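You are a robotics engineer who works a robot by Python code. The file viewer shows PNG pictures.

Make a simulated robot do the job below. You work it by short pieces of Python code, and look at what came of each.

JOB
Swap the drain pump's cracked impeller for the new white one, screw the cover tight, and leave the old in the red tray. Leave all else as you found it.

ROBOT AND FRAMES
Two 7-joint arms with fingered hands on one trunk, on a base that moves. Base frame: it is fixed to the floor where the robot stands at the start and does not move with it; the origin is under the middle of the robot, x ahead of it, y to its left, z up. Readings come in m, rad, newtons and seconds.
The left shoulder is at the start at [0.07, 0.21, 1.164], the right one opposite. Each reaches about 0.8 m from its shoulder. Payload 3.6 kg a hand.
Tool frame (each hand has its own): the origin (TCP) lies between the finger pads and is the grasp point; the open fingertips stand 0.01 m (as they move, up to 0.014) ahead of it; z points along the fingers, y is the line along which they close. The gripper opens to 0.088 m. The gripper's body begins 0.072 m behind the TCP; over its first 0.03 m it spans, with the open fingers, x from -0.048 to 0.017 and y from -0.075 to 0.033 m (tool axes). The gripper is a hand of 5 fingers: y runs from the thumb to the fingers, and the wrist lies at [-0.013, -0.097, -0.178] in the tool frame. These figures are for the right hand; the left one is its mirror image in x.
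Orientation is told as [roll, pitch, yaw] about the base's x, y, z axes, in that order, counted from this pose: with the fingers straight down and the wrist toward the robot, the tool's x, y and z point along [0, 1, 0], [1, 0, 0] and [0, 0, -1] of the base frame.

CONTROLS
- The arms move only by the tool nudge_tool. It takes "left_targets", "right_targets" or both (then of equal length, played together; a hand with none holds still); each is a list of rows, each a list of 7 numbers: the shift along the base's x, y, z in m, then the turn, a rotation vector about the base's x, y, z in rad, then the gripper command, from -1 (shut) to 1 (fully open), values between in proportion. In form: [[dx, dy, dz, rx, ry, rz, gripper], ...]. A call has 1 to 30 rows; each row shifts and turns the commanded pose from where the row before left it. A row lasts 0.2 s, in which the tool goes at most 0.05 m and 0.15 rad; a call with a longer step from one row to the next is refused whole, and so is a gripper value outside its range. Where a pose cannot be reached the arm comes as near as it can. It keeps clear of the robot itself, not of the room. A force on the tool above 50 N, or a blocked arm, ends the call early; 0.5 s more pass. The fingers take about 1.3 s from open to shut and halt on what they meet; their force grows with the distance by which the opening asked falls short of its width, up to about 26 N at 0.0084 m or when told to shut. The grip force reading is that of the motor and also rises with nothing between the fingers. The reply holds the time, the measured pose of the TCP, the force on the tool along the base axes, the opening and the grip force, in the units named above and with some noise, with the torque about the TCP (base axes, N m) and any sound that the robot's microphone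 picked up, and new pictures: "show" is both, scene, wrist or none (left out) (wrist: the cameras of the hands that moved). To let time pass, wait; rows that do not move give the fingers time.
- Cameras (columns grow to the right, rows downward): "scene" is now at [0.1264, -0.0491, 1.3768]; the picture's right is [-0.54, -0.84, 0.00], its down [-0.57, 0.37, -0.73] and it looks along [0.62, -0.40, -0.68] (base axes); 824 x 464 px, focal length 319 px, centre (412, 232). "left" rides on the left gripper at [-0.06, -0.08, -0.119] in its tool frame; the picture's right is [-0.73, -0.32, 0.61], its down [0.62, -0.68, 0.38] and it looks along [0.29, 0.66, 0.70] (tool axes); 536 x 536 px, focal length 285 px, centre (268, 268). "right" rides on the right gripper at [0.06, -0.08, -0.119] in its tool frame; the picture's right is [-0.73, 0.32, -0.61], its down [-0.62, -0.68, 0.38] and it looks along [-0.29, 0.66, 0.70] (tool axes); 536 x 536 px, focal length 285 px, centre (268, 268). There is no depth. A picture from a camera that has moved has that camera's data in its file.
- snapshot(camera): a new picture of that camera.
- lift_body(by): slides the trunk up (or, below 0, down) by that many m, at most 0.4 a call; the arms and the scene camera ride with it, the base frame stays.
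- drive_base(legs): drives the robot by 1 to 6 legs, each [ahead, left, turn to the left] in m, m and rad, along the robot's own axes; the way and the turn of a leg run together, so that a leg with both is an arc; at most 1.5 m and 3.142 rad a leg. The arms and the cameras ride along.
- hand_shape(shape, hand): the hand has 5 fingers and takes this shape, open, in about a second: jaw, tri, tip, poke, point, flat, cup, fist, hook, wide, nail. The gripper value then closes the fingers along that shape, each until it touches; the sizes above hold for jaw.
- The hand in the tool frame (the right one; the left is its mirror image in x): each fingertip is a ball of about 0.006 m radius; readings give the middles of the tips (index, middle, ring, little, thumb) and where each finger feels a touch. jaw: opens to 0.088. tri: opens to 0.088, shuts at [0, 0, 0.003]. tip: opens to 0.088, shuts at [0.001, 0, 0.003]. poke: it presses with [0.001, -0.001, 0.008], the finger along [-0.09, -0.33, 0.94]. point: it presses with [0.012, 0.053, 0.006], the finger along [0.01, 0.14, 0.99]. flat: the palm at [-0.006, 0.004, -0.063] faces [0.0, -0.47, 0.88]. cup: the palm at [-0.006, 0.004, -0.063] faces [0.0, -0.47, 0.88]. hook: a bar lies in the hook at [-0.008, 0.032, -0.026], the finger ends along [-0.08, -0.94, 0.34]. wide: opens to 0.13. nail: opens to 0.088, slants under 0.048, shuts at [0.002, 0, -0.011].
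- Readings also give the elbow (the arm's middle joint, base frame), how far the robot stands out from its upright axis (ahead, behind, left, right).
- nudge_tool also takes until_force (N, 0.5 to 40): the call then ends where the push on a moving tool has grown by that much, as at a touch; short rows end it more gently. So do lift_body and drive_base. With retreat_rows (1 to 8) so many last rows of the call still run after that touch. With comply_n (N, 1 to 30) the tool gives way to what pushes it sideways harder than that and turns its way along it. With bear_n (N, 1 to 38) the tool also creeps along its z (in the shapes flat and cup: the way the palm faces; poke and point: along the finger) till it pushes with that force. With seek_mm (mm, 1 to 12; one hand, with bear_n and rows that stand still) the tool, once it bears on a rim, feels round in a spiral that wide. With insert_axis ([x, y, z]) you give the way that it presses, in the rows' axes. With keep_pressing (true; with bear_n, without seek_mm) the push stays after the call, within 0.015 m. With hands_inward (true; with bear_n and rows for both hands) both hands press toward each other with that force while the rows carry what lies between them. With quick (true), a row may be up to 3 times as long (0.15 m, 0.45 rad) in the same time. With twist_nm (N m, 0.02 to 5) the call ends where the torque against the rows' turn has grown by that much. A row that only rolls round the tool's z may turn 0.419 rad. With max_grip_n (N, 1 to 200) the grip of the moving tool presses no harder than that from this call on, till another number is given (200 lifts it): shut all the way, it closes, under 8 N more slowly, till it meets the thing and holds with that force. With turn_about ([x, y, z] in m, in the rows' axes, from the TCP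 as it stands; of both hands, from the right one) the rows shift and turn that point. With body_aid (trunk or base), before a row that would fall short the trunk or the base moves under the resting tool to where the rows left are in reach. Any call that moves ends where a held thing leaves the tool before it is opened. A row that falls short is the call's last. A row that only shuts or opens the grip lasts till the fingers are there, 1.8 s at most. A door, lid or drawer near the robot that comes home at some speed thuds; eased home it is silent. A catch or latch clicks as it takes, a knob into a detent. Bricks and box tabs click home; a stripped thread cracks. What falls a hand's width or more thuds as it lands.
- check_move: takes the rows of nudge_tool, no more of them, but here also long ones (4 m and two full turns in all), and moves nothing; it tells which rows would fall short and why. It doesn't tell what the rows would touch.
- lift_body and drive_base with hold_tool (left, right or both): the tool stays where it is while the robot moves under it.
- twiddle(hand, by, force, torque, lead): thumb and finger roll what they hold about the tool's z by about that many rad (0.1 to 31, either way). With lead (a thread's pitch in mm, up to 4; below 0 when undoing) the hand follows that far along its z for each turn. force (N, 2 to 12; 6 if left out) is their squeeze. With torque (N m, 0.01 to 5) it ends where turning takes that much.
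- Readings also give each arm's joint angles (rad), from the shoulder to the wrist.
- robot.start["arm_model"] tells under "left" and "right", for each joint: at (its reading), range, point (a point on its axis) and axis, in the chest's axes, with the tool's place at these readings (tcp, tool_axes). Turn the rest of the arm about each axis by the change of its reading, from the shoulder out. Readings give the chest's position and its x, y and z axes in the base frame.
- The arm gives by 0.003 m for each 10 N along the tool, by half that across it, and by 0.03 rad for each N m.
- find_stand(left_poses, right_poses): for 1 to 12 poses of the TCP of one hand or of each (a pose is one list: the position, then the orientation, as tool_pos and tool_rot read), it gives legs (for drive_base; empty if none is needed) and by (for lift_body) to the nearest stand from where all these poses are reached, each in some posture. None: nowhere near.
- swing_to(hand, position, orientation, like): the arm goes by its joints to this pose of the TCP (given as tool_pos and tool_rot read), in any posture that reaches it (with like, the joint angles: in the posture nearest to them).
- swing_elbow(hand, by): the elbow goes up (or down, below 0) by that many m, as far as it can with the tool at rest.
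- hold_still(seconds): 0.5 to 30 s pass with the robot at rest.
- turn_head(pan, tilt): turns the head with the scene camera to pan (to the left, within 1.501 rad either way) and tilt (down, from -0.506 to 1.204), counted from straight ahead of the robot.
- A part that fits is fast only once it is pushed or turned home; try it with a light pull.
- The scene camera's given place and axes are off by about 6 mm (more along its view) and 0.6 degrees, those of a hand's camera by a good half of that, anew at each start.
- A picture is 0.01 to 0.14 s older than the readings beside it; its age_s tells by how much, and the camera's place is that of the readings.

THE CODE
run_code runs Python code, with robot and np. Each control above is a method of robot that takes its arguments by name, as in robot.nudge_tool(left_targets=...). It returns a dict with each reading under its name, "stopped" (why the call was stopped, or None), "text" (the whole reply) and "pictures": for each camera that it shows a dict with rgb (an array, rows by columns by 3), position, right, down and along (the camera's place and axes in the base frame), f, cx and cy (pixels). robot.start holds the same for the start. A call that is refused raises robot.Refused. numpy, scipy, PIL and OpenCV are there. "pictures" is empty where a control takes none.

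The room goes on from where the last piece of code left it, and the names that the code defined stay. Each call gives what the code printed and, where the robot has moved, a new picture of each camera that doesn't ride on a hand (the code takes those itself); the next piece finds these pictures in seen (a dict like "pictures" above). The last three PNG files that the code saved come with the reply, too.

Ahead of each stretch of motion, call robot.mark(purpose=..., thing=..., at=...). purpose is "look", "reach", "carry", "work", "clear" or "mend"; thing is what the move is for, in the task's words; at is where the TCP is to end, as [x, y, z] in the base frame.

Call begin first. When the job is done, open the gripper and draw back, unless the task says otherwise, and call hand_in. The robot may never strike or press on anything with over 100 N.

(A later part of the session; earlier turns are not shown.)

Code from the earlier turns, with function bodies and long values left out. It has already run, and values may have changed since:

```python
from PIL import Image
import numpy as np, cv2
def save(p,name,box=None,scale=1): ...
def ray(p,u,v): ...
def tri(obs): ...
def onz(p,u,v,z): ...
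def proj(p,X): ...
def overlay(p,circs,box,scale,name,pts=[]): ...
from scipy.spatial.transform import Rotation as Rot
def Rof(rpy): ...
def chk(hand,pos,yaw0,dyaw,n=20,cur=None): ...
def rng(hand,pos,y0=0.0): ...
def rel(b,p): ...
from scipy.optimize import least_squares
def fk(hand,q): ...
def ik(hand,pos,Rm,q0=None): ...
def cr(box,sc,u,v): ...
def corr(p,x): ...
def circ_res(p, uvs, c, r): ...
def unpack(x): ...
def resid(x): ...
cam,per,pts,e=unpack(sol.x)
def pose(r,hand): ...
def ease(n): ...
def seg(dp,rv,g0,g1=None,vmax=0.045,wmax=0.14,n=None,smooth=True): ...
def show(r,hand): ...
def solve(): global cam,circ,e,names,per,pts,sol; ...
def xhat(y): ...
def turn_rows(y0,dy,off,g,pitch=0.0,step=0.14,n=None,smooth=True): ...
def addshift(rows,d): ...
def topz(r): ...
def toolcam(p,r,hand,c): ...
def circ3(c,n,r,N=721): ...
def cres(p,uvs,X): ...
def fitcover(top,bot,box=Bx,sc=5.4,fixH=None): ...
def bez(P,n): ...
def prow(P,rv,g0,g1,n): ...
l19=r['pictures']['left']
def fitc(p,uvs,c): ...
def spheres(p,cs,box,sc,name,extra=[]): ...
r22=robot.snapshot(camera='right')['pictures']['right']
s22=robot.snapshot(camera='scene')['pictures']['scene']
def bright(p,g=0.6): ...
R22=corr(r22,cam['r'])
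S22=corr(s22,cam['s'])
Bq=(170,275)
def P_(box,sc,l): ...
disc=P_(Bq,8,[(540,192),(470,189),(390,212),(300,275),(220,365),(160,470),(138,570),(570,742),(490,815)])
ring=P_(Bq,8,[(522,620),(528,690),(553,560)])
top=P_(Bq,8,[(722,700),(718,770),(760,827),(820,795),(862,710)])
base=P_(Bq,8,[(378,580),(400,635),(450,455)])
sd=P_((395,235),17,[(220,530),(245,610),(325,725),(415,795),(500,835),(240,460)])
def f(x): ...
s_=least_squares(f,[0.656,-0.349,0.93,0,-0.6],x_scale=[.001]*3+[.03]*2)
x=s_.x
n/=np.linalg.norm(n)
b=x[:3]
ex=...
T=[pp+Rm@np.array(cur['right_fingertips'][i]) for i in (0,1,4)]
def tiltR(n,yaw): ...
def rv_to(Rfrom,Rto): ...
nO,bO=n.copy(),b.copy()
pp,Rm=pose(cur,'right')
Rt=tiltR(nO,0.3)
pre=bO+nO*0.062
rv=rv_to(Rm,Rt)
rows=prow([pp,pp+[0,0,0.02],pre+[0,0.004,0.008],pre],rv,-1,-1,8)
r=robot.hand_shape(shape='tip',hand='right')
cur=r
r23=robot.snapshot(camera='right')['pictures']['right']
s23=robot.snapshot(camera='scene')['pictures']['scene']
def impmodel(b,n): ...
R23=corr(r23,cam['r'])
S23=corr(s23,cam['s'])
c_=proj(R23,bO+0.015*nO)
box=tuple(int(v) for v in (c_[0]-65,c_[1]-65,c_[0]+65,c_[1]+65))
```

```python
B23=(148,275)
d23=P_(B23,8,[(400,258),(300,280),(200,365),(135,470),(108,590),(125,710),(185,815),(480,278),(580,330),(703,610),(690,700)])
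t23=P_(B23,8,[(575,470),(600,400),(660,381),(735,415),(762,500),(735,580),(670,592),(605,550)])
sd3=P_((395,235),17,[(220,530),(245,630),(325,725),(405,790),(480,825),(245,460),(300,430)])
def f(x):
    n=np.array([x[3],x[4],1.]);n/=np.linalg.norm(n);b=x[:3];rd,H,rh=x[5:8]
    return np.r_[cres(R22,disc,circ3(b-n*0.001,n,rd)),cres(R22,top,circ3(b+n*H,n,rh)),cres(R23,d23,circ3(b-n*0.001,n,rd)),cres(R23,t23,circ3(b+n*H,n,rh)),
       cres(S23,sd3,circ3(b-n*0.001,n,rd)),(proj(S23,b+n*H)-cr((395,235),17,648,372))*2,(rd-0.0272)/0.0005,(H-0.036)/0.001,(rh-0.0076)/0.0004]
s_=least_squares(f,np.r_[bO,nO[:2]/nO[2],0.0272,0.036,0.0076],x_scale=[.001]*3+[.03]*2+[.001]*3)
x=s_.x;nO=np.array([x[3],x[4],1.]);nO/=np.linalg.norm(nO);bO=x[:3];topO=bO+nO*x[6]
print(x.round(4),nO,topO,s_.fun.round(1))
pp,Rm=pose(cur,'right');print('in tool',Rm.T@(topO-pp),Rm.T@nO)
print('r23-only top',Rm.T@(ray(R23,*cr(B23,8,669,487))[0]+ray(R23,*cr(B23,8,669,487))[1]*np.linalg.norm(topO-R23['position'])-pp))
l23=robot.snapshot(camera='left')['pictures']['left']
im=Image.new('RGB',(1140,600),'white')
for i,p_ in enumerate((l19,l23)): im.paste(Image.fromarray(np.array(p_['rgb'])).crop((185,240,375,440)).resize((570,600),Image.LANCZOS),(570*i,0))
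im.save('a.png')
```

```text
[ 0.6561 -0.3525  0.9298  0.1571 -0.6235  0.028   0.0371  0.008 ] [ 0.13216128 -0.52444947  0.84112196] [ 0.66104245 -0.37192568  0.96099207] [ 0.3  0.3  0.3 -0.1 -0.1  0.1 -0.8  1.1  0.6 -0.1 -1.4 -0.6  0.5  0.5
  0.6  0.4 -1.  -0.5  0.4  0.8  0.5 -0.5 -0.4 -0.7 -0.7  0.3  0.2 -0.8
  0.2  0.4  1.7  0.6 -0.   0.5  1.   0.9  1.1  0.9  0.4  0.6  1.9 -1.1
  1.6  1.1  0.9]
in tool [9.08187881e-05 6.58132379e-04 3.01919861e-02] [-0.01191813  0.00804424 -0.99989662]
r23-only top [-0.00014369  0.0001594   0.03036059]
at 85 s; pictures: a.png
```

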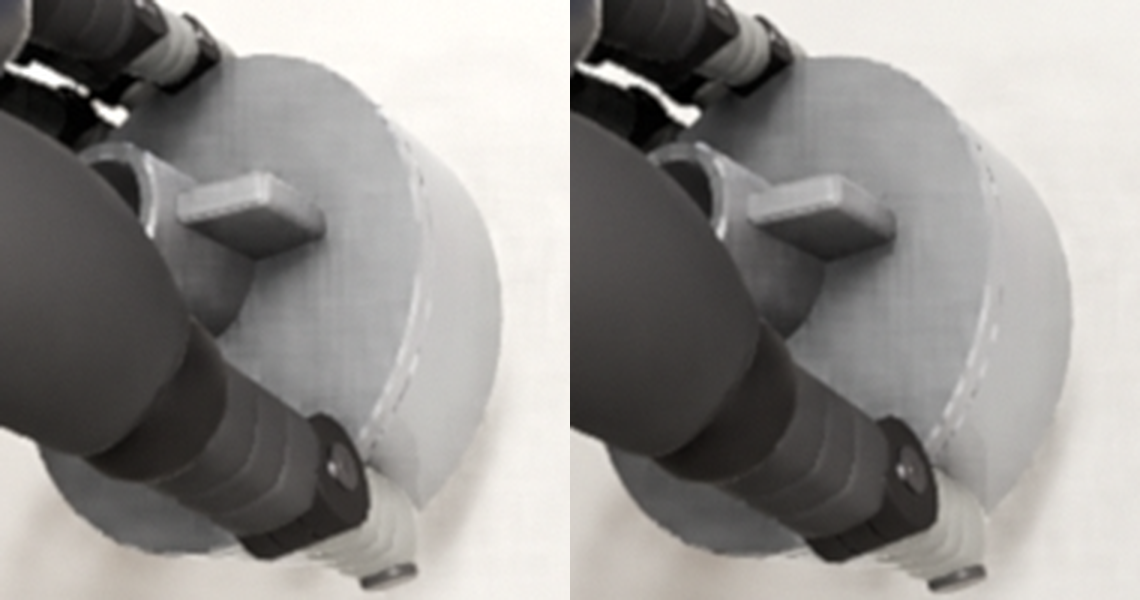

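```python
d=Rm@np.array([-0.0008,0.0004,0.0395])
rows=[[*map(float,d*k),0,0,0,g] for k,g in ((0.12,0.65),(0.22,0.3),(0.26,0.0),(0.22,-0.25),(0.12,-0.35),(0.06,-0.35),(0,-0.35))]
r=robot.nudge_tool(right_targets=rows,show='wrist'); show(r,'right'); print(r['right_fingertips'])
cur=r;r24=r['pictures']['right']
pp,Rm=pose(cur,'right');print('in tool',Rm.T@(topO-pp))
def impmodel(b,n): return [(circ3(b,n,0.028,80),'yellow'),(circ3(b+0.016*n,n,0.008,40),'green'),(circ3(b+0.037*n,n,0.008,40),'red'),(circ3(b,n,0.008,40),'blue')]
R24=corr(r24,cam['r'])
spheres(dict(R24,rgb=bright(r24)),[],(170,255,320,405),7,'a.png',impmodel(bO,nO))
```

```text
t 87.0 stop: None
  tool_pos [0.6604, -0.3655, 0.9514]
  tool_rot [0.559, -0.036, 0.288]
  force [0.2, -0.5, 1.0]
  torque [0.0, -0.01, -0.01]
  width 0.0272
  gripper_force 0.0
  joint angles [-1.073, 2.157, 0.726, 2.149, 1.063, -0.26, 1.389]
  | left_touch: [[-0.0049, 0.0405, -0.0041], [0.0092, 0.0429, 0.0042], [0.023, 0.0404, 0.0014], -, [0.001, -0.0399, -0.0077]]
  | right joints allow a turn about the tool's z of: [1.745, -1.571]
[[0.0001, 0.0201, 0.0029], [-0.0072, -0.0025, -0.0387], [-0.0209, -0.0057, -0.0465], [-0.0307, -0.0067, -0.051], [0.0, -0.0215, 0.0027]]
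in tool [-0.00027111 -0.00086311 -0.01152785]
at 87 s; pictures: scene, a.png
```

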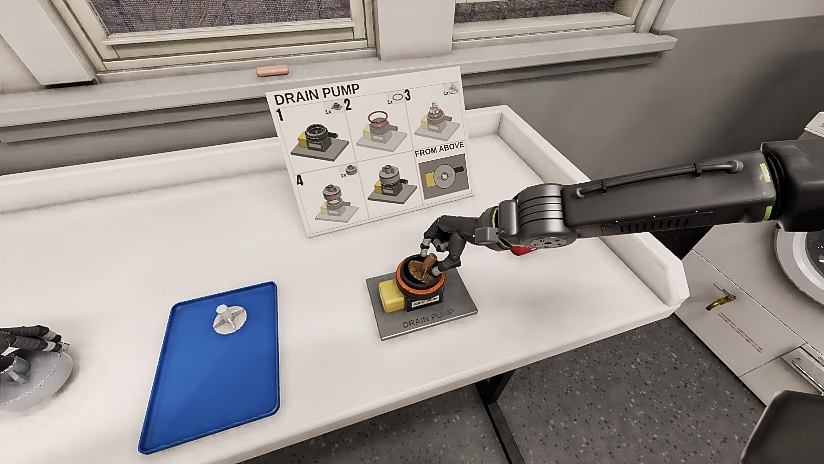

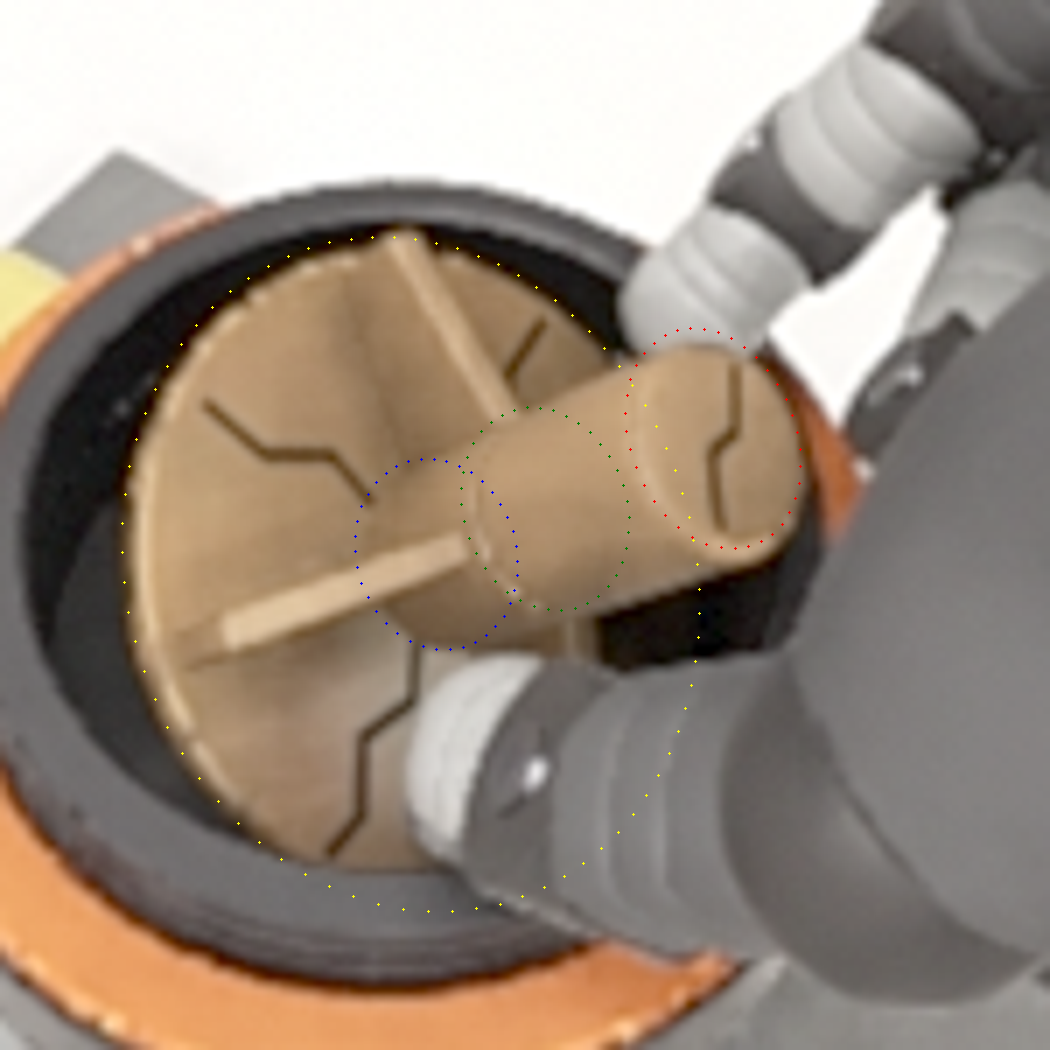

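```python
d=Rm@np.array([-0.001,-0.0008,-0.0012])
r=robot.nudge_tool(right_targets=[[*map(float,d),0,0,0,-0.42],[0,0,0,0,0,0,-1],[0,0,0,0,0,0,-1],[0,0,0,0,0,0,-1]],max_grip_n=8,show='wrist'); show(r,'right'); print(r['right_fingertips'])
cur=r;r25=r['pictures']['right']
R25=corr(r25,cam['r'])
spheres(dict(R25,rgb=bright(r25)),[],(170,255,320,405),7,'a.png',impmodel(bO,nO))
```

```text
t 89.2 stop: None
  tool_pos [0.6586, -0.3679, 0.9536]
  tool_rot [0.559, -0.036, 0.288]
  force [1.3, 0.8, 0.0]
  torque [0.04, -0.03, -0.02]
  width 0.0142
  gripper_force 8.0
  joint angles [-1.051, 2.161, 0.698, 2.154, 1.045, -0.246, 1.41]
  | left_mean force: [0.08, 0.0, -0.67]
  | left_touch: [[-0.0049, 0.0401, -0.0045], [0.0105, 0.043, 0.0041], [0.0217, 0.0405, 0.0011], -, [0.0009, -0.0402, -0.0067]]
  | right_mean force: [0.52, 0.31, 0.16]
  | right_touch: [[0.0009, 0.0089, 0.0034], -, -, -, [0.001, -0.0076, 0.002]]
  | right joints allow a turn about the tool's z of: [1.745, -1.571]
[[0.0012, 0.0111, 0.0021], [-0.0071, -0.003, -0.0473], [-0.0209, -0.0063, -0.0519], [-0.03, -0.0066, -0.0572], [0.0003, -0.0124, 0.0021]]
at 89 s; pictures: scene, a.png
```

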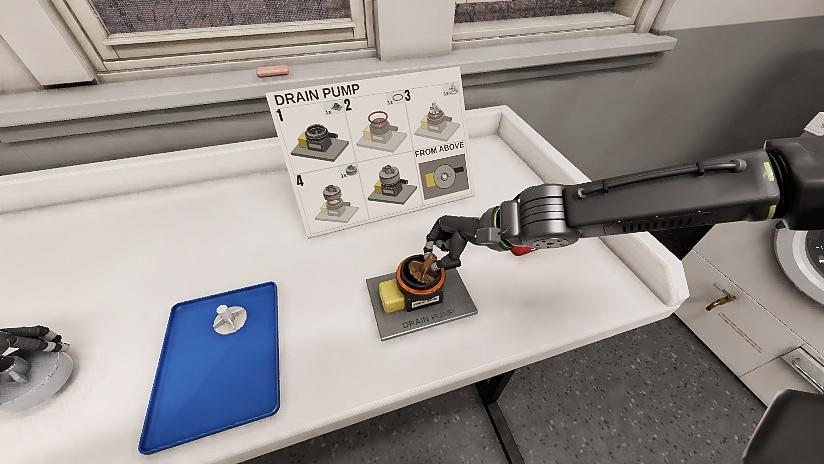

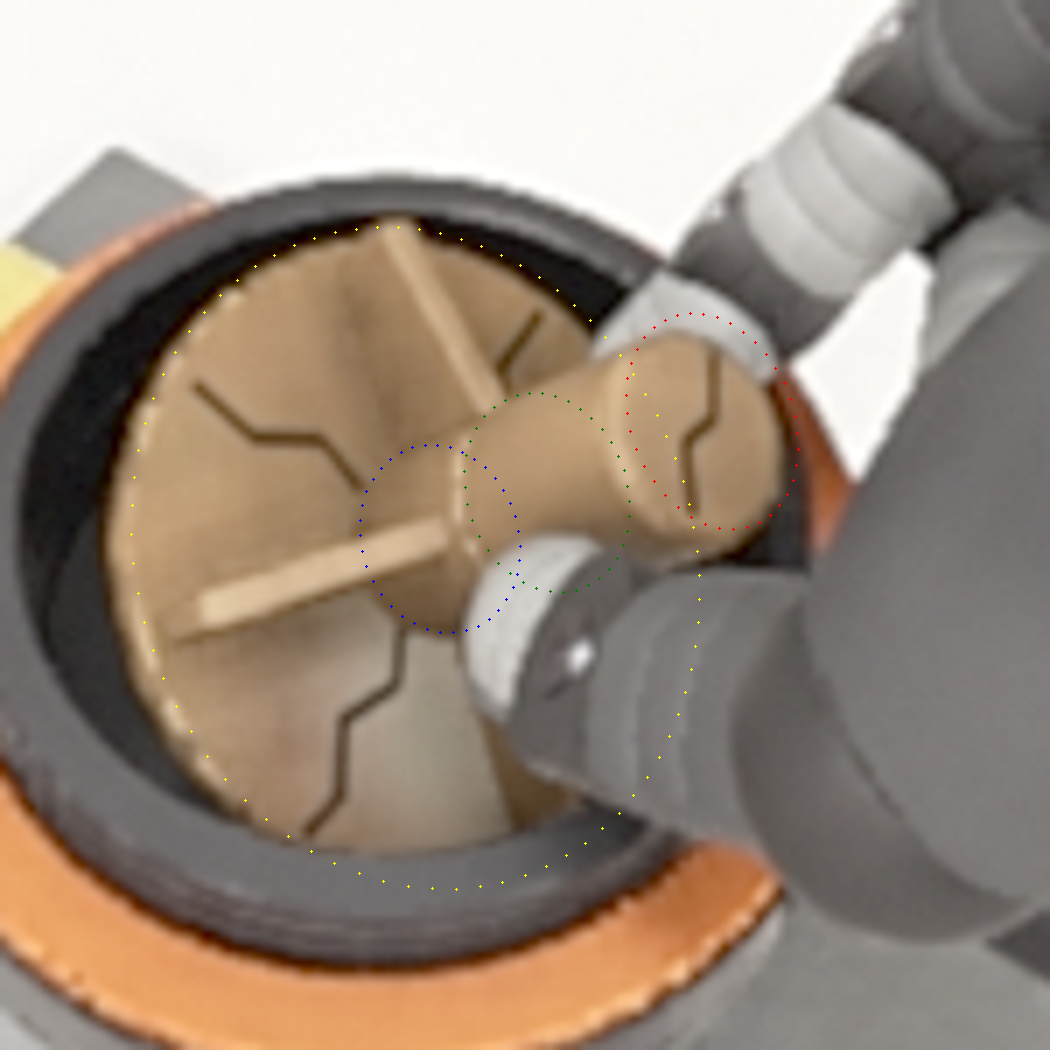

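```python
robot.mark(purpose='carry',thing='cracked impeller',at=[0.659,-0.366,0.99])
rows=[[0.0003,0.001,0.003,0,0,0,-1],[0.0002,0.001,0.004,0,0,0,-1]]+[[0,0,0.005,0,0,0,-1]]*6
r=robot.nudge_tool(right_targets=rows,until_force=5,show='both'); show(r,'right'); print(r['right_fingertips'])
cur=r;r26=r['pictures']['right'];s26=r['pictures']['scene']
save(bright(r26),'a.png',(110,230,320,440),5)
save(bright(s26),'b.png',(385,215,470,305),11)
```

```text
t 91.3 stop: None
  tool_pos [0.6597, -0.3656, 0.9896]
  tool_rot [0.559, -0.036, 0.287]
  force [-0.1, 0.0, -0.3]
  torque [-0.02, 0.0, -0.04]
  width 0.0146
  gripper_force 7.9
  joint angles [-0.81, 2.271, 0.511, 2.169, 1.168, -0.145, 1.436]
  | left_touch: [[-0.0045, 0.0414, -0.0039], [0.0097, 0.0433, 0.0044], [0.0226, 0.0411, 0.0019], -, [0.001, -0.0402, -0.0066]]
  | right_touch: [[0.0006, 0.0091, 0.0036], -, -, -, [0.002, -0.0083, 0.0023]]
  | right joints allow a turn about the tool's z of: [1.745, -1.92]
[[0.0012, 0.0111, 0.0021], [-0.0069, -0.0013, -0.0501], [-0.0208, -0.0053, -0.0539], [-0.0302, -0.0054, -0.0589], [0.0003, -0.0124, 0.0021]]
at 91 s; pictures: scene, a.png, b.png
```

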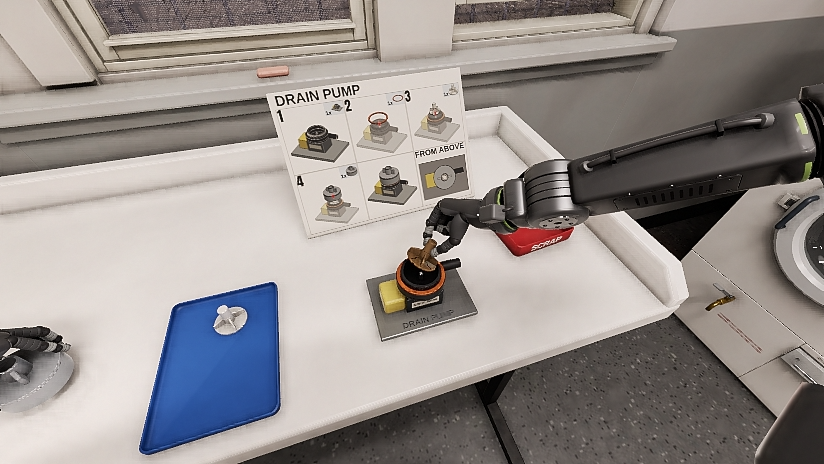

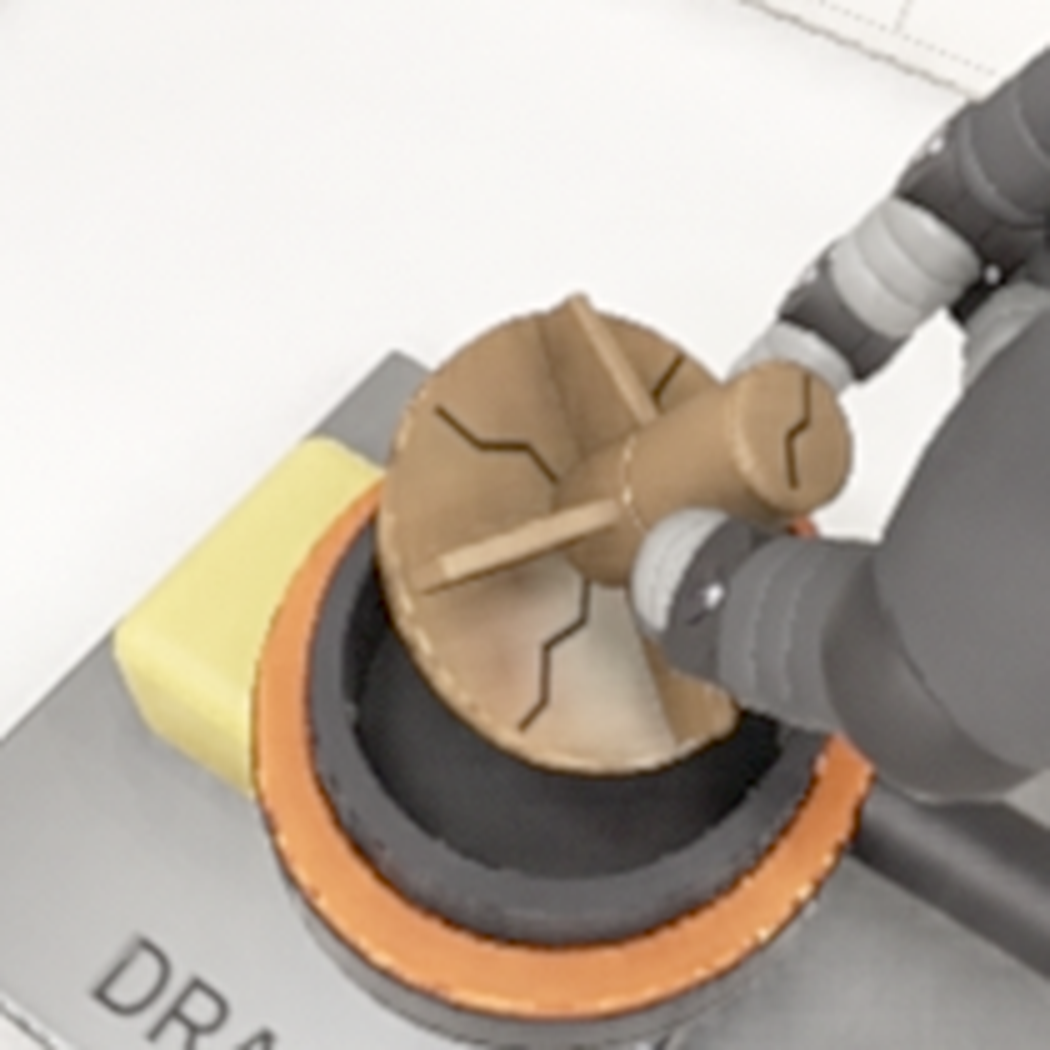

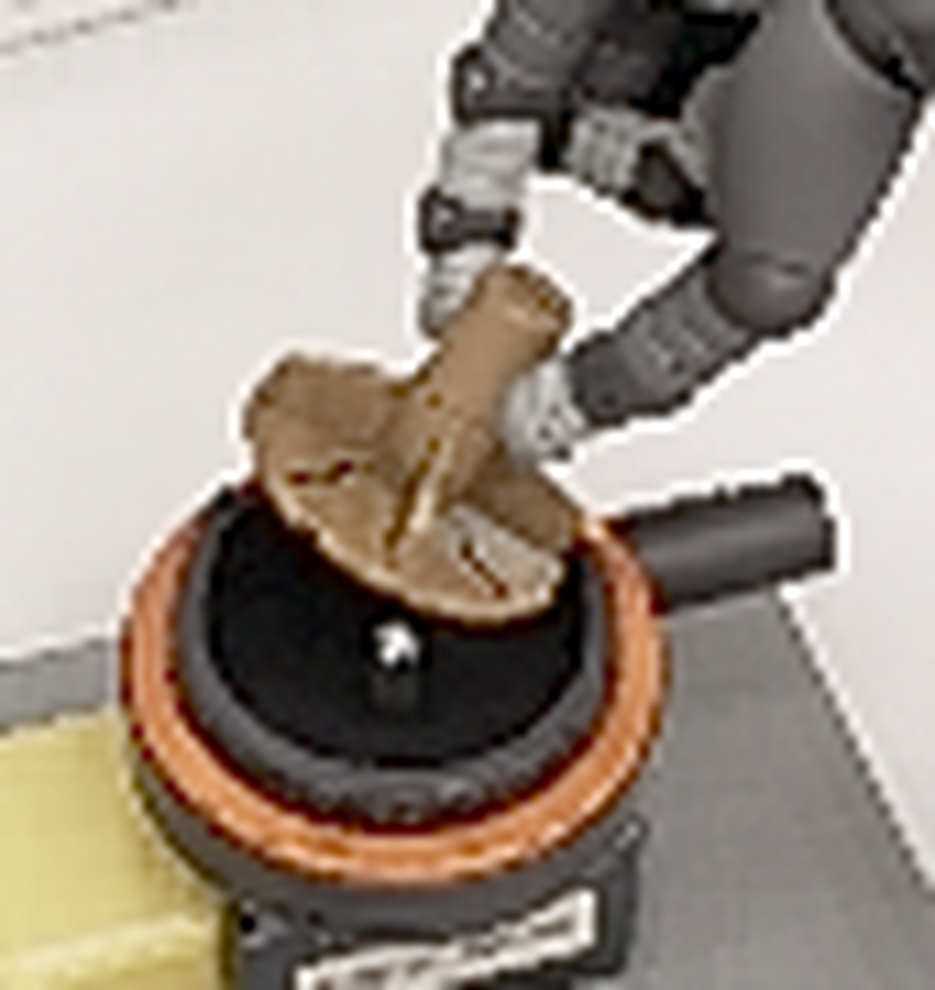

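```python
pp,Rm=pose(cur,'right')
tg=np.array([0.783,-0.627,0.902])
rv=rv_to(Rm,Rof([0,0,0.1]))
rows=prow([pp,pp+[0.01,-0.07,0.035],[0.775,-0.61,1.0],tg],rv,-1,-1,12)
chk_=robot.check_move(right_targets=rows+[[0,0,-0.018,0,0,0,-1]])['text'];print(chk_[:400])
assert 'every row' in chk_
robot.mark(purpose='carry',thing='cracked impeller into the red tray',at=[0.783,-0.627,0.887])
r=robot.nudge_tool(right_targets=rows,show='both'); show(r,'right')
cur=r;r27=r['pictures']['right'];s27=r['pictures']['scene']
save(r27,'a.png',None,1.8)
save(bright(s27),'b.png',(385,235,470,305),12)
```

```text
every row is in reach
right fingertips at the last pose, as now bent (base frame): [[0.793, -0.625, 0.88], [0.781, -0.634, 0.933], [0.779, -0.649, 0.937], [0.779, -0.658, 0.942], [0.771, -0.628, 0.881]]
t 94.1 stop: None
  tool_pos [0.7817, -0.6271, 0.9013]
  tool_rot [0.004, -0.003, 0.102]
  force [0.5, 0.1, -0.3]
  torque [0.0, 0.04, 0.0]
  width 0.0146
  gripper_force 8.2
  joint angles [-0.925, 2.529, 0.024, 1.539, 0.433, 0.072, 2.021]
  | left_touch: [[-0.0046, 0.0407, -0.0034], [0.009, 0.0421, 0.0045], [0.0223, 0.0406, 0.0007], -, [0.0009, -0.0407, -0.0071]]
  | right_touch: [[0.0008, 0.0075, 0.0032], -, -, -, [0.0017, -0.0085, 0.0022]]
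  | right joints allow a turn about the tool's z of: [0.0, -0.873]
at 94 s; pictures: scene, a.png, b.png
```

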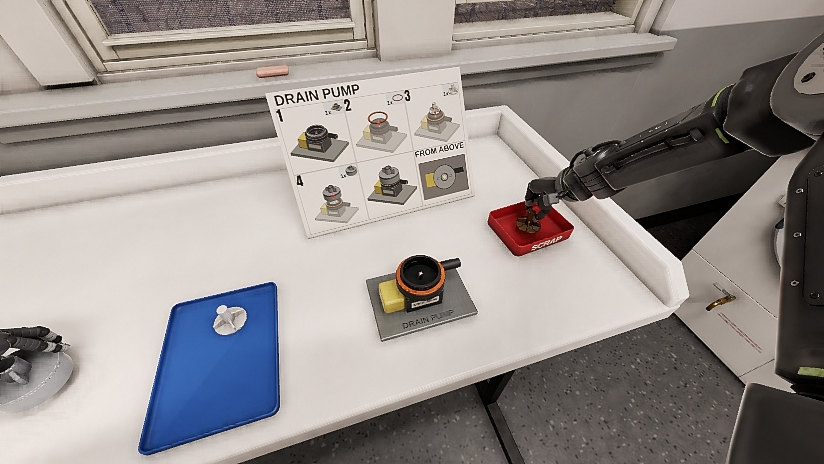

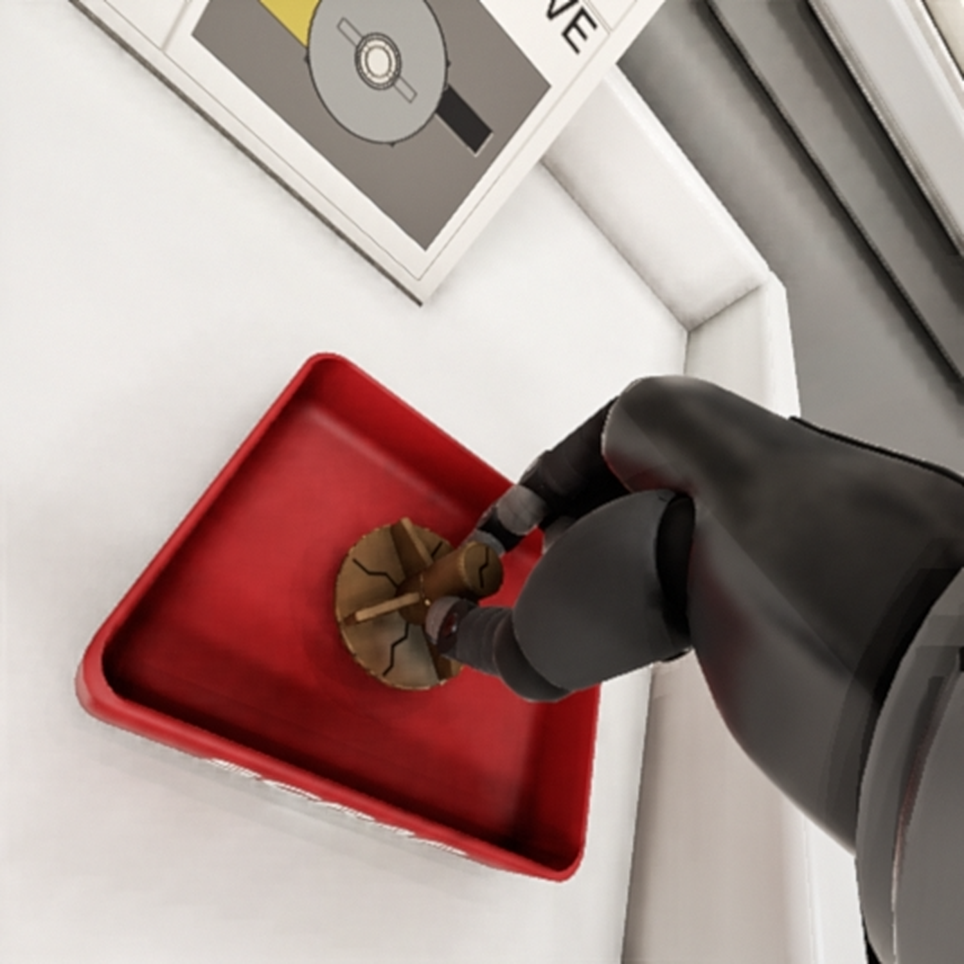

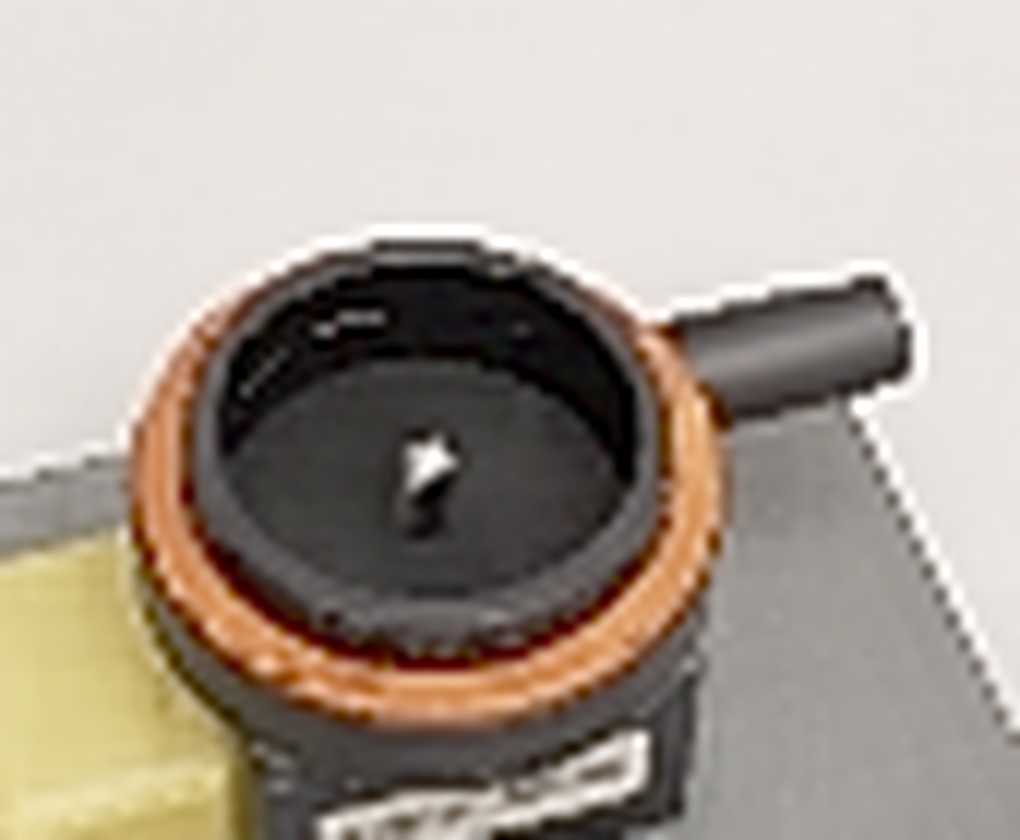

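```python
r=robot.nudge_tool(right_targets=[[0,0,-0.004,0,0,0,-1]]*2+[[0,0,-0.002,0,0,0,-1]]*6,until_force=2.5,show='wrist'); show(r,'right')
cur=r
print(r['stopped'])
if r['stopped']:
    robot.mark(purpose='clear',thing='cracked impeller',at=[0.782,-0.627,0.887])
    r=robot.nudge_tool(right_targets=[[0,0,0,0,0,0,-0.2]],show='wrist'); show(r,'right'); cur=r
save(r['pictures']['right'],'a.png',None,1.8)
# preview of a joint-space swing to the new impeller
def chestT(r): return np.array(r['chest position']),np.array(r['chest axes']).T
cp,cR=chestT(cur)
def ikw(hand,pos,Rm,q0): return ik(hand,cR.T@(np.array(pos)-cp),cR.T@Rm,q0)
for a in ([0.77,-0.6,1.0],[0.72,-0.55,1.03]):
    qa,ea=ikw('right',a,Rof([0,0,0.2]),cur['right_joint angles'])
    for bpos in ([0.66,-0.03,1.0],[0.655,-0.2,1.03]):
        qb,eb=ikw('right',bpos,Rof([0,0,0.85]),[1.14,-0.3,-1.39,1.0,0.8,-1.0,0.44])
        print(a,qa.round(2),round(ea,3),bpos,qb.round(2),round(eb,3))
        print(np.array([cp+cR@fk('right',qa+(qb-qa)*t)[0] for t in np.linspace(0,1,7)]).round(2).tolist())
```

```text
t 96.6 stop: stopped in row 8 (right hand): the force on the tool changed by as much as was asked; the commanded pose now lies on the row's line, as far along as the tool got
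  tool_pos [0.7827, -0.6269, 0.8821]
  tool_rot [0.004, -0.005, 0.102]
  force [0.2, -0.9, 1.5]
  torque [0.01, -0.02, 0.01]
  width 0.0134
  gripper_force 7.3
  joint angles [-0.984, 2.498, 0.07, 1.515, 0.424, 0.047, 1.995]
  | left_touch: [[-0.0047, 0.0415, -0.0042], [0.0104, 0.0431, 0.0037], [0.0236, 0.0413, 0.0014], -, [0.001, -0.04, -0.007]]
  | right_touch: [[0.0025, 0.0068, 0.0032], -, -, -, [0.0008, -0.0074, 0.0021]]
  | right joints allow a turn about the tool's z of: [1.222, -0.698]
  | stopped in row 8 (right hand): the force on the tool changed by as much as was asked; the commanded pose now lies on the row's line, as far along as the tool got
stopped in row 8 (right hand): the force on the tool changed by as much as was asked; the commanded pose now lies on the row's line, as far along as the tool got
t 98.3 stop: None
  tool_pos [0.7828, -0.6264, 0.8818]
  tool_rot [0.004, -0.005, 0.102]
  force [0.1, 0.4, -1.2]
  torque [-0.01, 0.0, 0.01]
  width 0.0351
  gripper_force 0.0
  joint angles [-0.984, 2.498, 0.07, 1.517, 0.426, 0.044, 1.995]
  | left_mean force: [0.09, 0.07, -0.71]
  | left_touch: [[-0.005, 0.0406, -0.0037], [0.0094, 0.0423, 0.0042], [0.0228, 0.0414, 0.0014], -, [0.0012, -0.0393, -0.0076]]
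  | right_mean force: [0.32, 0.29, 0.58]
  | right joints allow a turn about the tool's z of: [1.222, -0.698]
[0.77, -0.6, 1.0] [-0.65  2.57 -0.02  1.64 -0.16  0.24  2.59] 0.001 [0.66, -0.03, 1.0] [ 1.32 -0.13 -1.25  1.44  0.89 -1.35  0.62] 0.0
[[0.77, -0.6, 1.0], [0.76, -0.77, 1.05], [0.73, -0.84, 0.96], [0.76, -0.74, 0.84], [0.82, -0.49, 0.82], [0.8, -0.22, 0.9], [0.66, -0.03, 1.0]]
[0.77, -0.6, 1.0] [-0.65  2.57 -0.02  1.64 -0.16  0.24  2.59] 0.001 [0.655, -0.2, 1.03] [ 1.33  0.39 -1.16  1.95  1.1  -1.41  0.6 ] 0.0
[[0.77, -0.6, 1.0], [0.76, -0.73, 1.06], [0.73, -0.79, 1.02], [0.75, -0.73, 0.95], [0.78, -0.56, 0.92], [0.75, -0.35, 0.97], [0.66, -0.2, 1.03]]
[0.72, -0.55, 1.03] [-0.44  2.57 -0.02  1.91 -0.54  0.19  3.  ] 0.046 [0.66, -0.03, 1.0] [ 1.32 -0.13 -1.25  1.44  0.89 -1.35  0.62] 0.0
[[0.72, -0.55, 1.03], [0.75, -0.68, 1.08], [0.76, -0.76, 1.03], [0.8, -0.69, 0.93], [0.85, -0.47, 0.88], [0.81, -0.21, 0.93], [0.66, -0.03, 1.0]]
[0.72, -0.55, 1.03] [-0.44  2.57 -0.02  1.91 -0.54  0.19  3.  ] 0.046 [0.655, -0.2, 1.03] [ 1.33  0.39 -1.16  1.95  1.1  -1.41  0.6 ] 0.0
[[0.72, -0.55, 1.03], [0.74, -0.65, 1.09], [0.75, -0.71, 1.08], [0.77, -0.68, 1.02], [0.79, -0.53, 0.98], [0.76, -0.34, 0.99], [0.66, -0.2, 1.03]]
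at 98 s; pictures: scene, a.png
```

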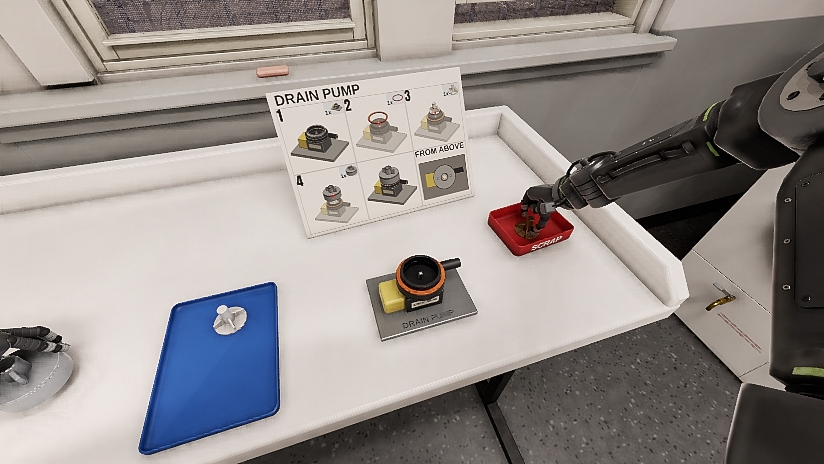

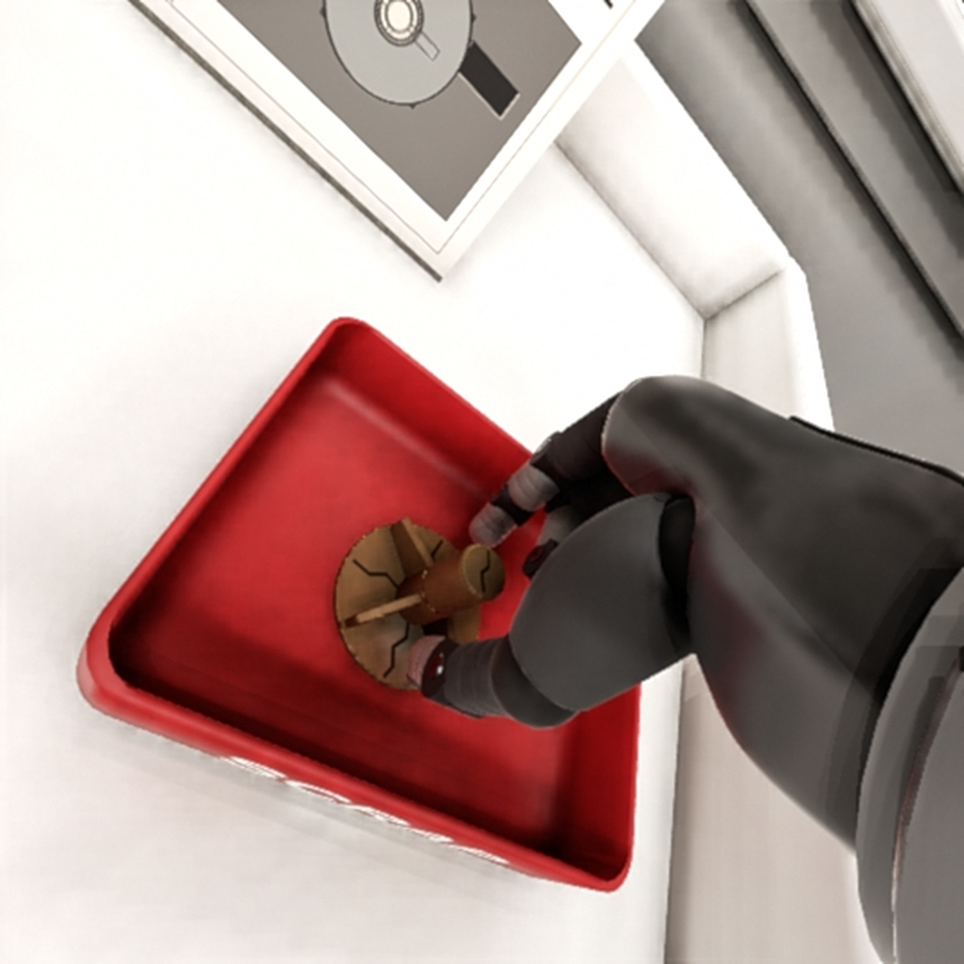

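```python
q_now=cur['right_joint angles']
for a,ya in (([0.70,-0.58,1.04],0.3),([0.66,-0.55,1.05],0.4),([0.65,-0.45,1.05],0.6),([0.62,-0.6,1.05],0.3)):
    qa,ea=ikw('right',a,Rof([0,0,ya]),[-0.5,2.45,0.2,2.0,1.3,-0.3,0.9])
    for bpos,qq in (([0.66,-0.04,1.04],[1.4,-0.1,-1.3,1.4,0.9,-1.3,0.6]),([0.655,-0.3,1.05],[1.3,0.7,-1.1,2.1,1.1,-1.3,0.4])):
        qb,eb=ikw('right',bpos,Rof([0,0,0.85]),qq)
        X=np.array([cp+cR@fk('right',qa+(qb-qa)*t)[0] for t in np.linspace(0,1,7)])
        print(a,qa.round(2),round(ea,3),bpos,qb.round(2),round(eb,3));print('   ',X.round(2).tolist())
pp,Rm=pose(cur,'right')
for a,ya in (([0.70,-0.58,1.04],0.3),([0.66,-0.55,1.05],0.4),([0.65,-0.45,1.05],0.6)):
    rows=prow([pp,pp+[0,0,0.12],a],[0,0,ya-0.1],-0.2,0,8)
    print(robot.check_move(right_targets=rows)['text'][:200])
```

```text
[0.7, -0.58, 1.04] [-0.39  2.07  0.26  1.93  1.79 -0.63  0.27] 0.0 [0.66, -0.04, 1.04] [ 1.43 -0.11 -1.23  1.46  0.99 -1.38  0.64] 0.0
    [[0.7, -0.58, 1.04], [0.68, -0.66, 1.01], [0.69, -0.63, 0.94], [0.73, -0.51, 0.9], [0.75, -0.33, 0.93], [0.73, -0.17, 0.99], [0.66, -0.04, 1.04]]
[0.7, -0.58, 1.04] [-0.39  2.07  0.26  1.93  1.79 -0.63  0.27] 0.0 [0.655, -0.3, 1.05] [ 1.32  0.7  -1.06  2.08  1.28 -1.38  0.45] 0.0
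    [[0.7, -0.58, 1.04], [0.67, -0.62, 1.03], [0.66, -0.61, 1.0], [0.66, -0.56, 0.99], [0.67, -0.47, 0.99], [0.67, -0.38, 1.02], [0.66, -0.3, 1.05]]
[0.66, -0.55, 1.05] [-0.22  2.04  0.17  2.09  1.78 -0.66  0.27] 0.0 [0.66, -0.04, 1.04] [ 1.43 -0.11 -1.23  1.46  0.99 -1.38  0.64] 0.0
    [[0.66, -0.55, 1.05], [0.67, -0.61, 1.02], [0.69, -0.58, 0.97], [0.73, -0.47, 0.94], [0.75, -0.31, 0.96], [0.72, -0.16, 1.0], [0.66, -0.04, 1.04]]
[0.66, -0.55, 1.05] [-0.22  2.04  0.17  2.09  1.78 -0.66  0.27] 0.0 [0.655, -0.3, 1.05] [ 1.32  0.7  -1.06  2.08  1.28 -1.38  0.45] 0.0
    [[0.66, -0.55, 1.05], [0.65, -0.58, 1.04], [0.64, -0.57, 1.02], [0.65, -0.52, 1.0], [0.66, -0.45, 1.01], [0.67, -0.37, 1.03], [0.66, -0.3, 1.05]]
[0.65, -0.45, 1.05] [-0.43  2.23  0.41  2.19  1.78 -0.54  0.37] 0.0 [0.66, -0.04, 1.04] [ 1.43 -0.11 -1.23  1.46  0.99 -1.38  0.64] 0.0
    [[0.65, -0.45, 1.05], [0.68, -0.57, 1.06], [0.69, -0.6, 1.01], [0.73, -0.51, 0.96], [0.75, -0.34, 0.96], [0.73, -0.17, 1.0], [0.66, -0.04, 1.04]]
[0.65, -0.45, 1.05] [-0.43  2.23  0.41  2.19  1.78 -0.54  0.37] 0.0 [0.655, -0.3, 1.05] [ 1.32  0.7  -1.06  2.08  1.28 -1.38  0.45] 0.0
    [[0.65, -0.45, 1.05], [0.65, -0.53, 1.06], [0.64, -0.56, 1.05], [0.65, -0.54, 1.02], [0.66, -0.47, 1.02], [0.67, -0.38, 1.03], [0.66, -0.3, 1.05]]
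[0.62, -0.6, 1.05] [ 0.17  2.1  -0.28  2.17  1.87 -0.59  0.18] 0.0 [0.66, -0.04, 1.04] [ 1.43 -0.11 -1.23  1.46  0.99 -1.38  0.64] 0.0
    [[0.62, -0.6, 1.05], [0.65, -0.6, 1.01], [0.69, -0.55, 0.97], [0.73, -0.44, 0.95], [0.74, -0.3, 0.97], [0.72, -0.16, 1.0], [0.66, -0.04, 1.04]]
[0.62, -0.6, 1.05] [ 0.17  2.1  -0.28  2.17  1.87 -0.59  0.18] 0.0 [0.655, -0.3, 1.05] [ 1.32  0.7  -1.06  2.08  1.28 -1.38  0.45] 0.0
    [[0.62, -0.6, 1.05], [0.62, -0.59, 1.03], [0.63, -0.56, 1.01], [0.64, -0.51, 1.0], [0.66, -0.44, 1.01], [0.66, -0.37, 1.03], [0.66, -0.3, 1.05]]
every row is in reach
right fingertips at the last pose, as now bent (base frame): [[0.722, -0.574, 1.038], [0.699, -0.589, 1.081], [0.7, -0.603, 1.088], [0.702, -0.613, 1.093], [0.677, -0.588, 1.038]
every row is in reach
right fingertips at the last pose, as now bent (base frame): [[0.681, -0.542, 1.047], [0.66, -0.558, 1.09], [0.662, -0.573, 1.098], [0.665, -0.582, 1.103], [0.638, -0.56, 1.048]]
every row is in reach
right fingertips at the last pose, as now bent (base frame): [[0.669, -0.438, 1.048], [0.651, -0.458, 1.09], [0.657, -0.472, 1.098], [0.662, -0.48, 1.103], [0.63, -0.464, 1.048]]
at 98 s; pictures: scene
```

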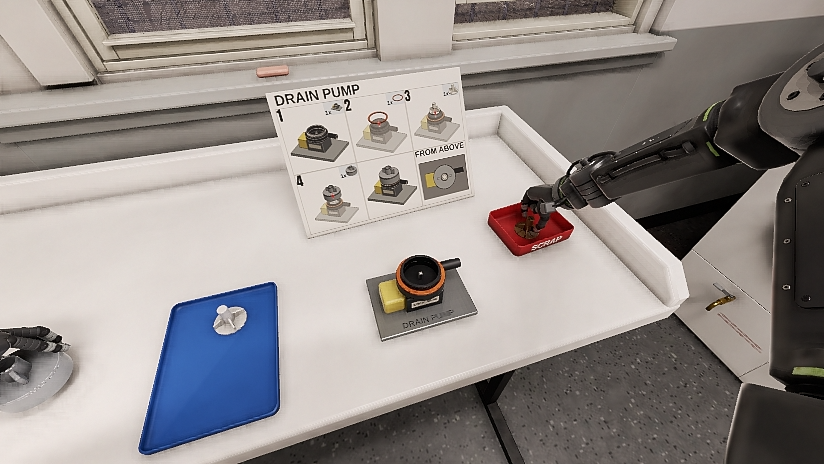

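```python
robot.mark(purpose='clear',thing='cracked impeller',at=[0.66,-0.55,1.05])
rows=prow([pp,pp+[0,0,0.12],[0.66,-0.55,1.05]],[0,0,0.4-0.1],-0.2,-0.1,8)
r=robot.nudge_tool(right_targets=rows,show='both'); show(r,'right'); cur=r
save(r['pictures']['right'],'a.png',None,1.8)
cp,cR=chestT(cur);qa=np.array(cur['right_joint angles'])
for bpos,qq in (([0.655,-0.33,1.04],[1.3,0.7,-1.1,2.1,1.1,-1.3,0.4]),([0.655,-0.33,1.04],[1.0,1.0,-0.8,2.1,1.4,-1.1,0.3]),([0.655,-0.25,1.04],[1.3,0.7,-1.1,2.1,1.1,-1.3,0.4]),([0.66,-0.04,1.04],[1.4,-0.1,-1.3,1.4,0.9,-1.3,0.6])):
    qb,eb=ikw('right',bpos,Rof([0,0,0.85]),qq)
    X=np.array([cp+cR@fk('right',qa+(qb-qa)*t)[0] for t in np.linspace(0,1,7)])
    print(bpos,qb.round(2),round(eb,3));print('   ',X.round(2).tolist())
pp,Rm=pose(cur,'right')
rows=prow([pp,[0.64,-0.3,1.05],[0.67,-0.02,1.03],[0.67,-0.009,0.94]],[0,0,0.45],0,0,16)
print(robot.check_move(right_targets=rows)['text'][:400])
```

```text
t 100.5 stop: None
  tool_pos [0.6604, -0.5511, 1.0494]
  tool_rot [0.001, 0.0, 0.399]
  force [0.7, -0.6, 0.1]
  torque [0.0, 0.01, 0.04]
  width 0.0389
  gripper_force 0.1
  joint angles [-0.206, 2.578, -0.178, 2.1, -0.148, 0.232, 2.438]
  | left_touch: [[-0.0047, 0.0416, -0.0038], [0.009, 0.0431, 0.0034], [0.0229, 0.0413, 0.0015], -, [0.0015, -0.0399, -0.0071]]
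  | right joints allow a turn about the tool's z of: [0.0, -1.571]
[0.655, -0.33, 1.04] [ 1.29  0.8  -1.04  2.11  1.32 -1.34  0.39] 0.0
    [[0.66, -0.55, 1.05], [0.69, -0.61, 1.1], [0.71, -0.66, 1.1], [0.72, -0.65, 1.07], [0.73, -0.56, 1.03], [0.72, -0.44, 1.02], [0.66, -0.33, 1.04]]
[0.655, -0.33, 1.04] [ 1.22  0.77 -0.96  2.11  1.29 -1.4   0.37] 0.0
    [[0.66, -0.55, 1.05], [0.7, -0.61, 1.1], [0.71, -0.65, 1.1], [0.73, -0.65, 1.07], [0.74, -0.56, 1.03], [0.72, -0.44, 1.02], [0.66, -0.33, 1.04]]
[0.655, -0.25, 1.04] [ 1.33  0.55 -1.12  2.03  1.19 -1.4   0.54] 0.0
    [[0.66, -0.55, 1.05], [0.7, -0.62, 1.1], [0.72, -0.66, 1.09], [0.74, -0.63, 1.05], [0.76, -0.52, 1.01], [0.73, -0.37, 1.02], [0.66, -0.25, 1.04]]
[0.66, -0.04, 1.04] [ 1.43 -0.11 -1.23  1.46  0.99 -1.38  0.64] 0.0
    [[0.66, -0.55, 1.05], [0.71, -0.65, 1.1], [0.75, -0.7, 1.06], [0.81, -0.63, 0.98], [0.85, -0.43, 0.96], [0.8, -0.2, 1.0], [0.66, -0.04, 1.04]]
right hand would fall short: row 3, 4, 5, 6, 7, 8, 9, 10, 11, 12, 13, 14, 15 (row 3: joint 2, 7 at its end (1 is at the shoulder); short by 0.023 m and 0.017 rad; another posture of the arm reaches the last pose; with body_aid the robot looks for a place from which the rows are in reach)
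right fingertips at the last pose, as now bent (base frame): [[0.686, 0.01, 0.938], [0.672, -0.016, 0.981], [0.
at 101 s; pictures: scene, a.png
```

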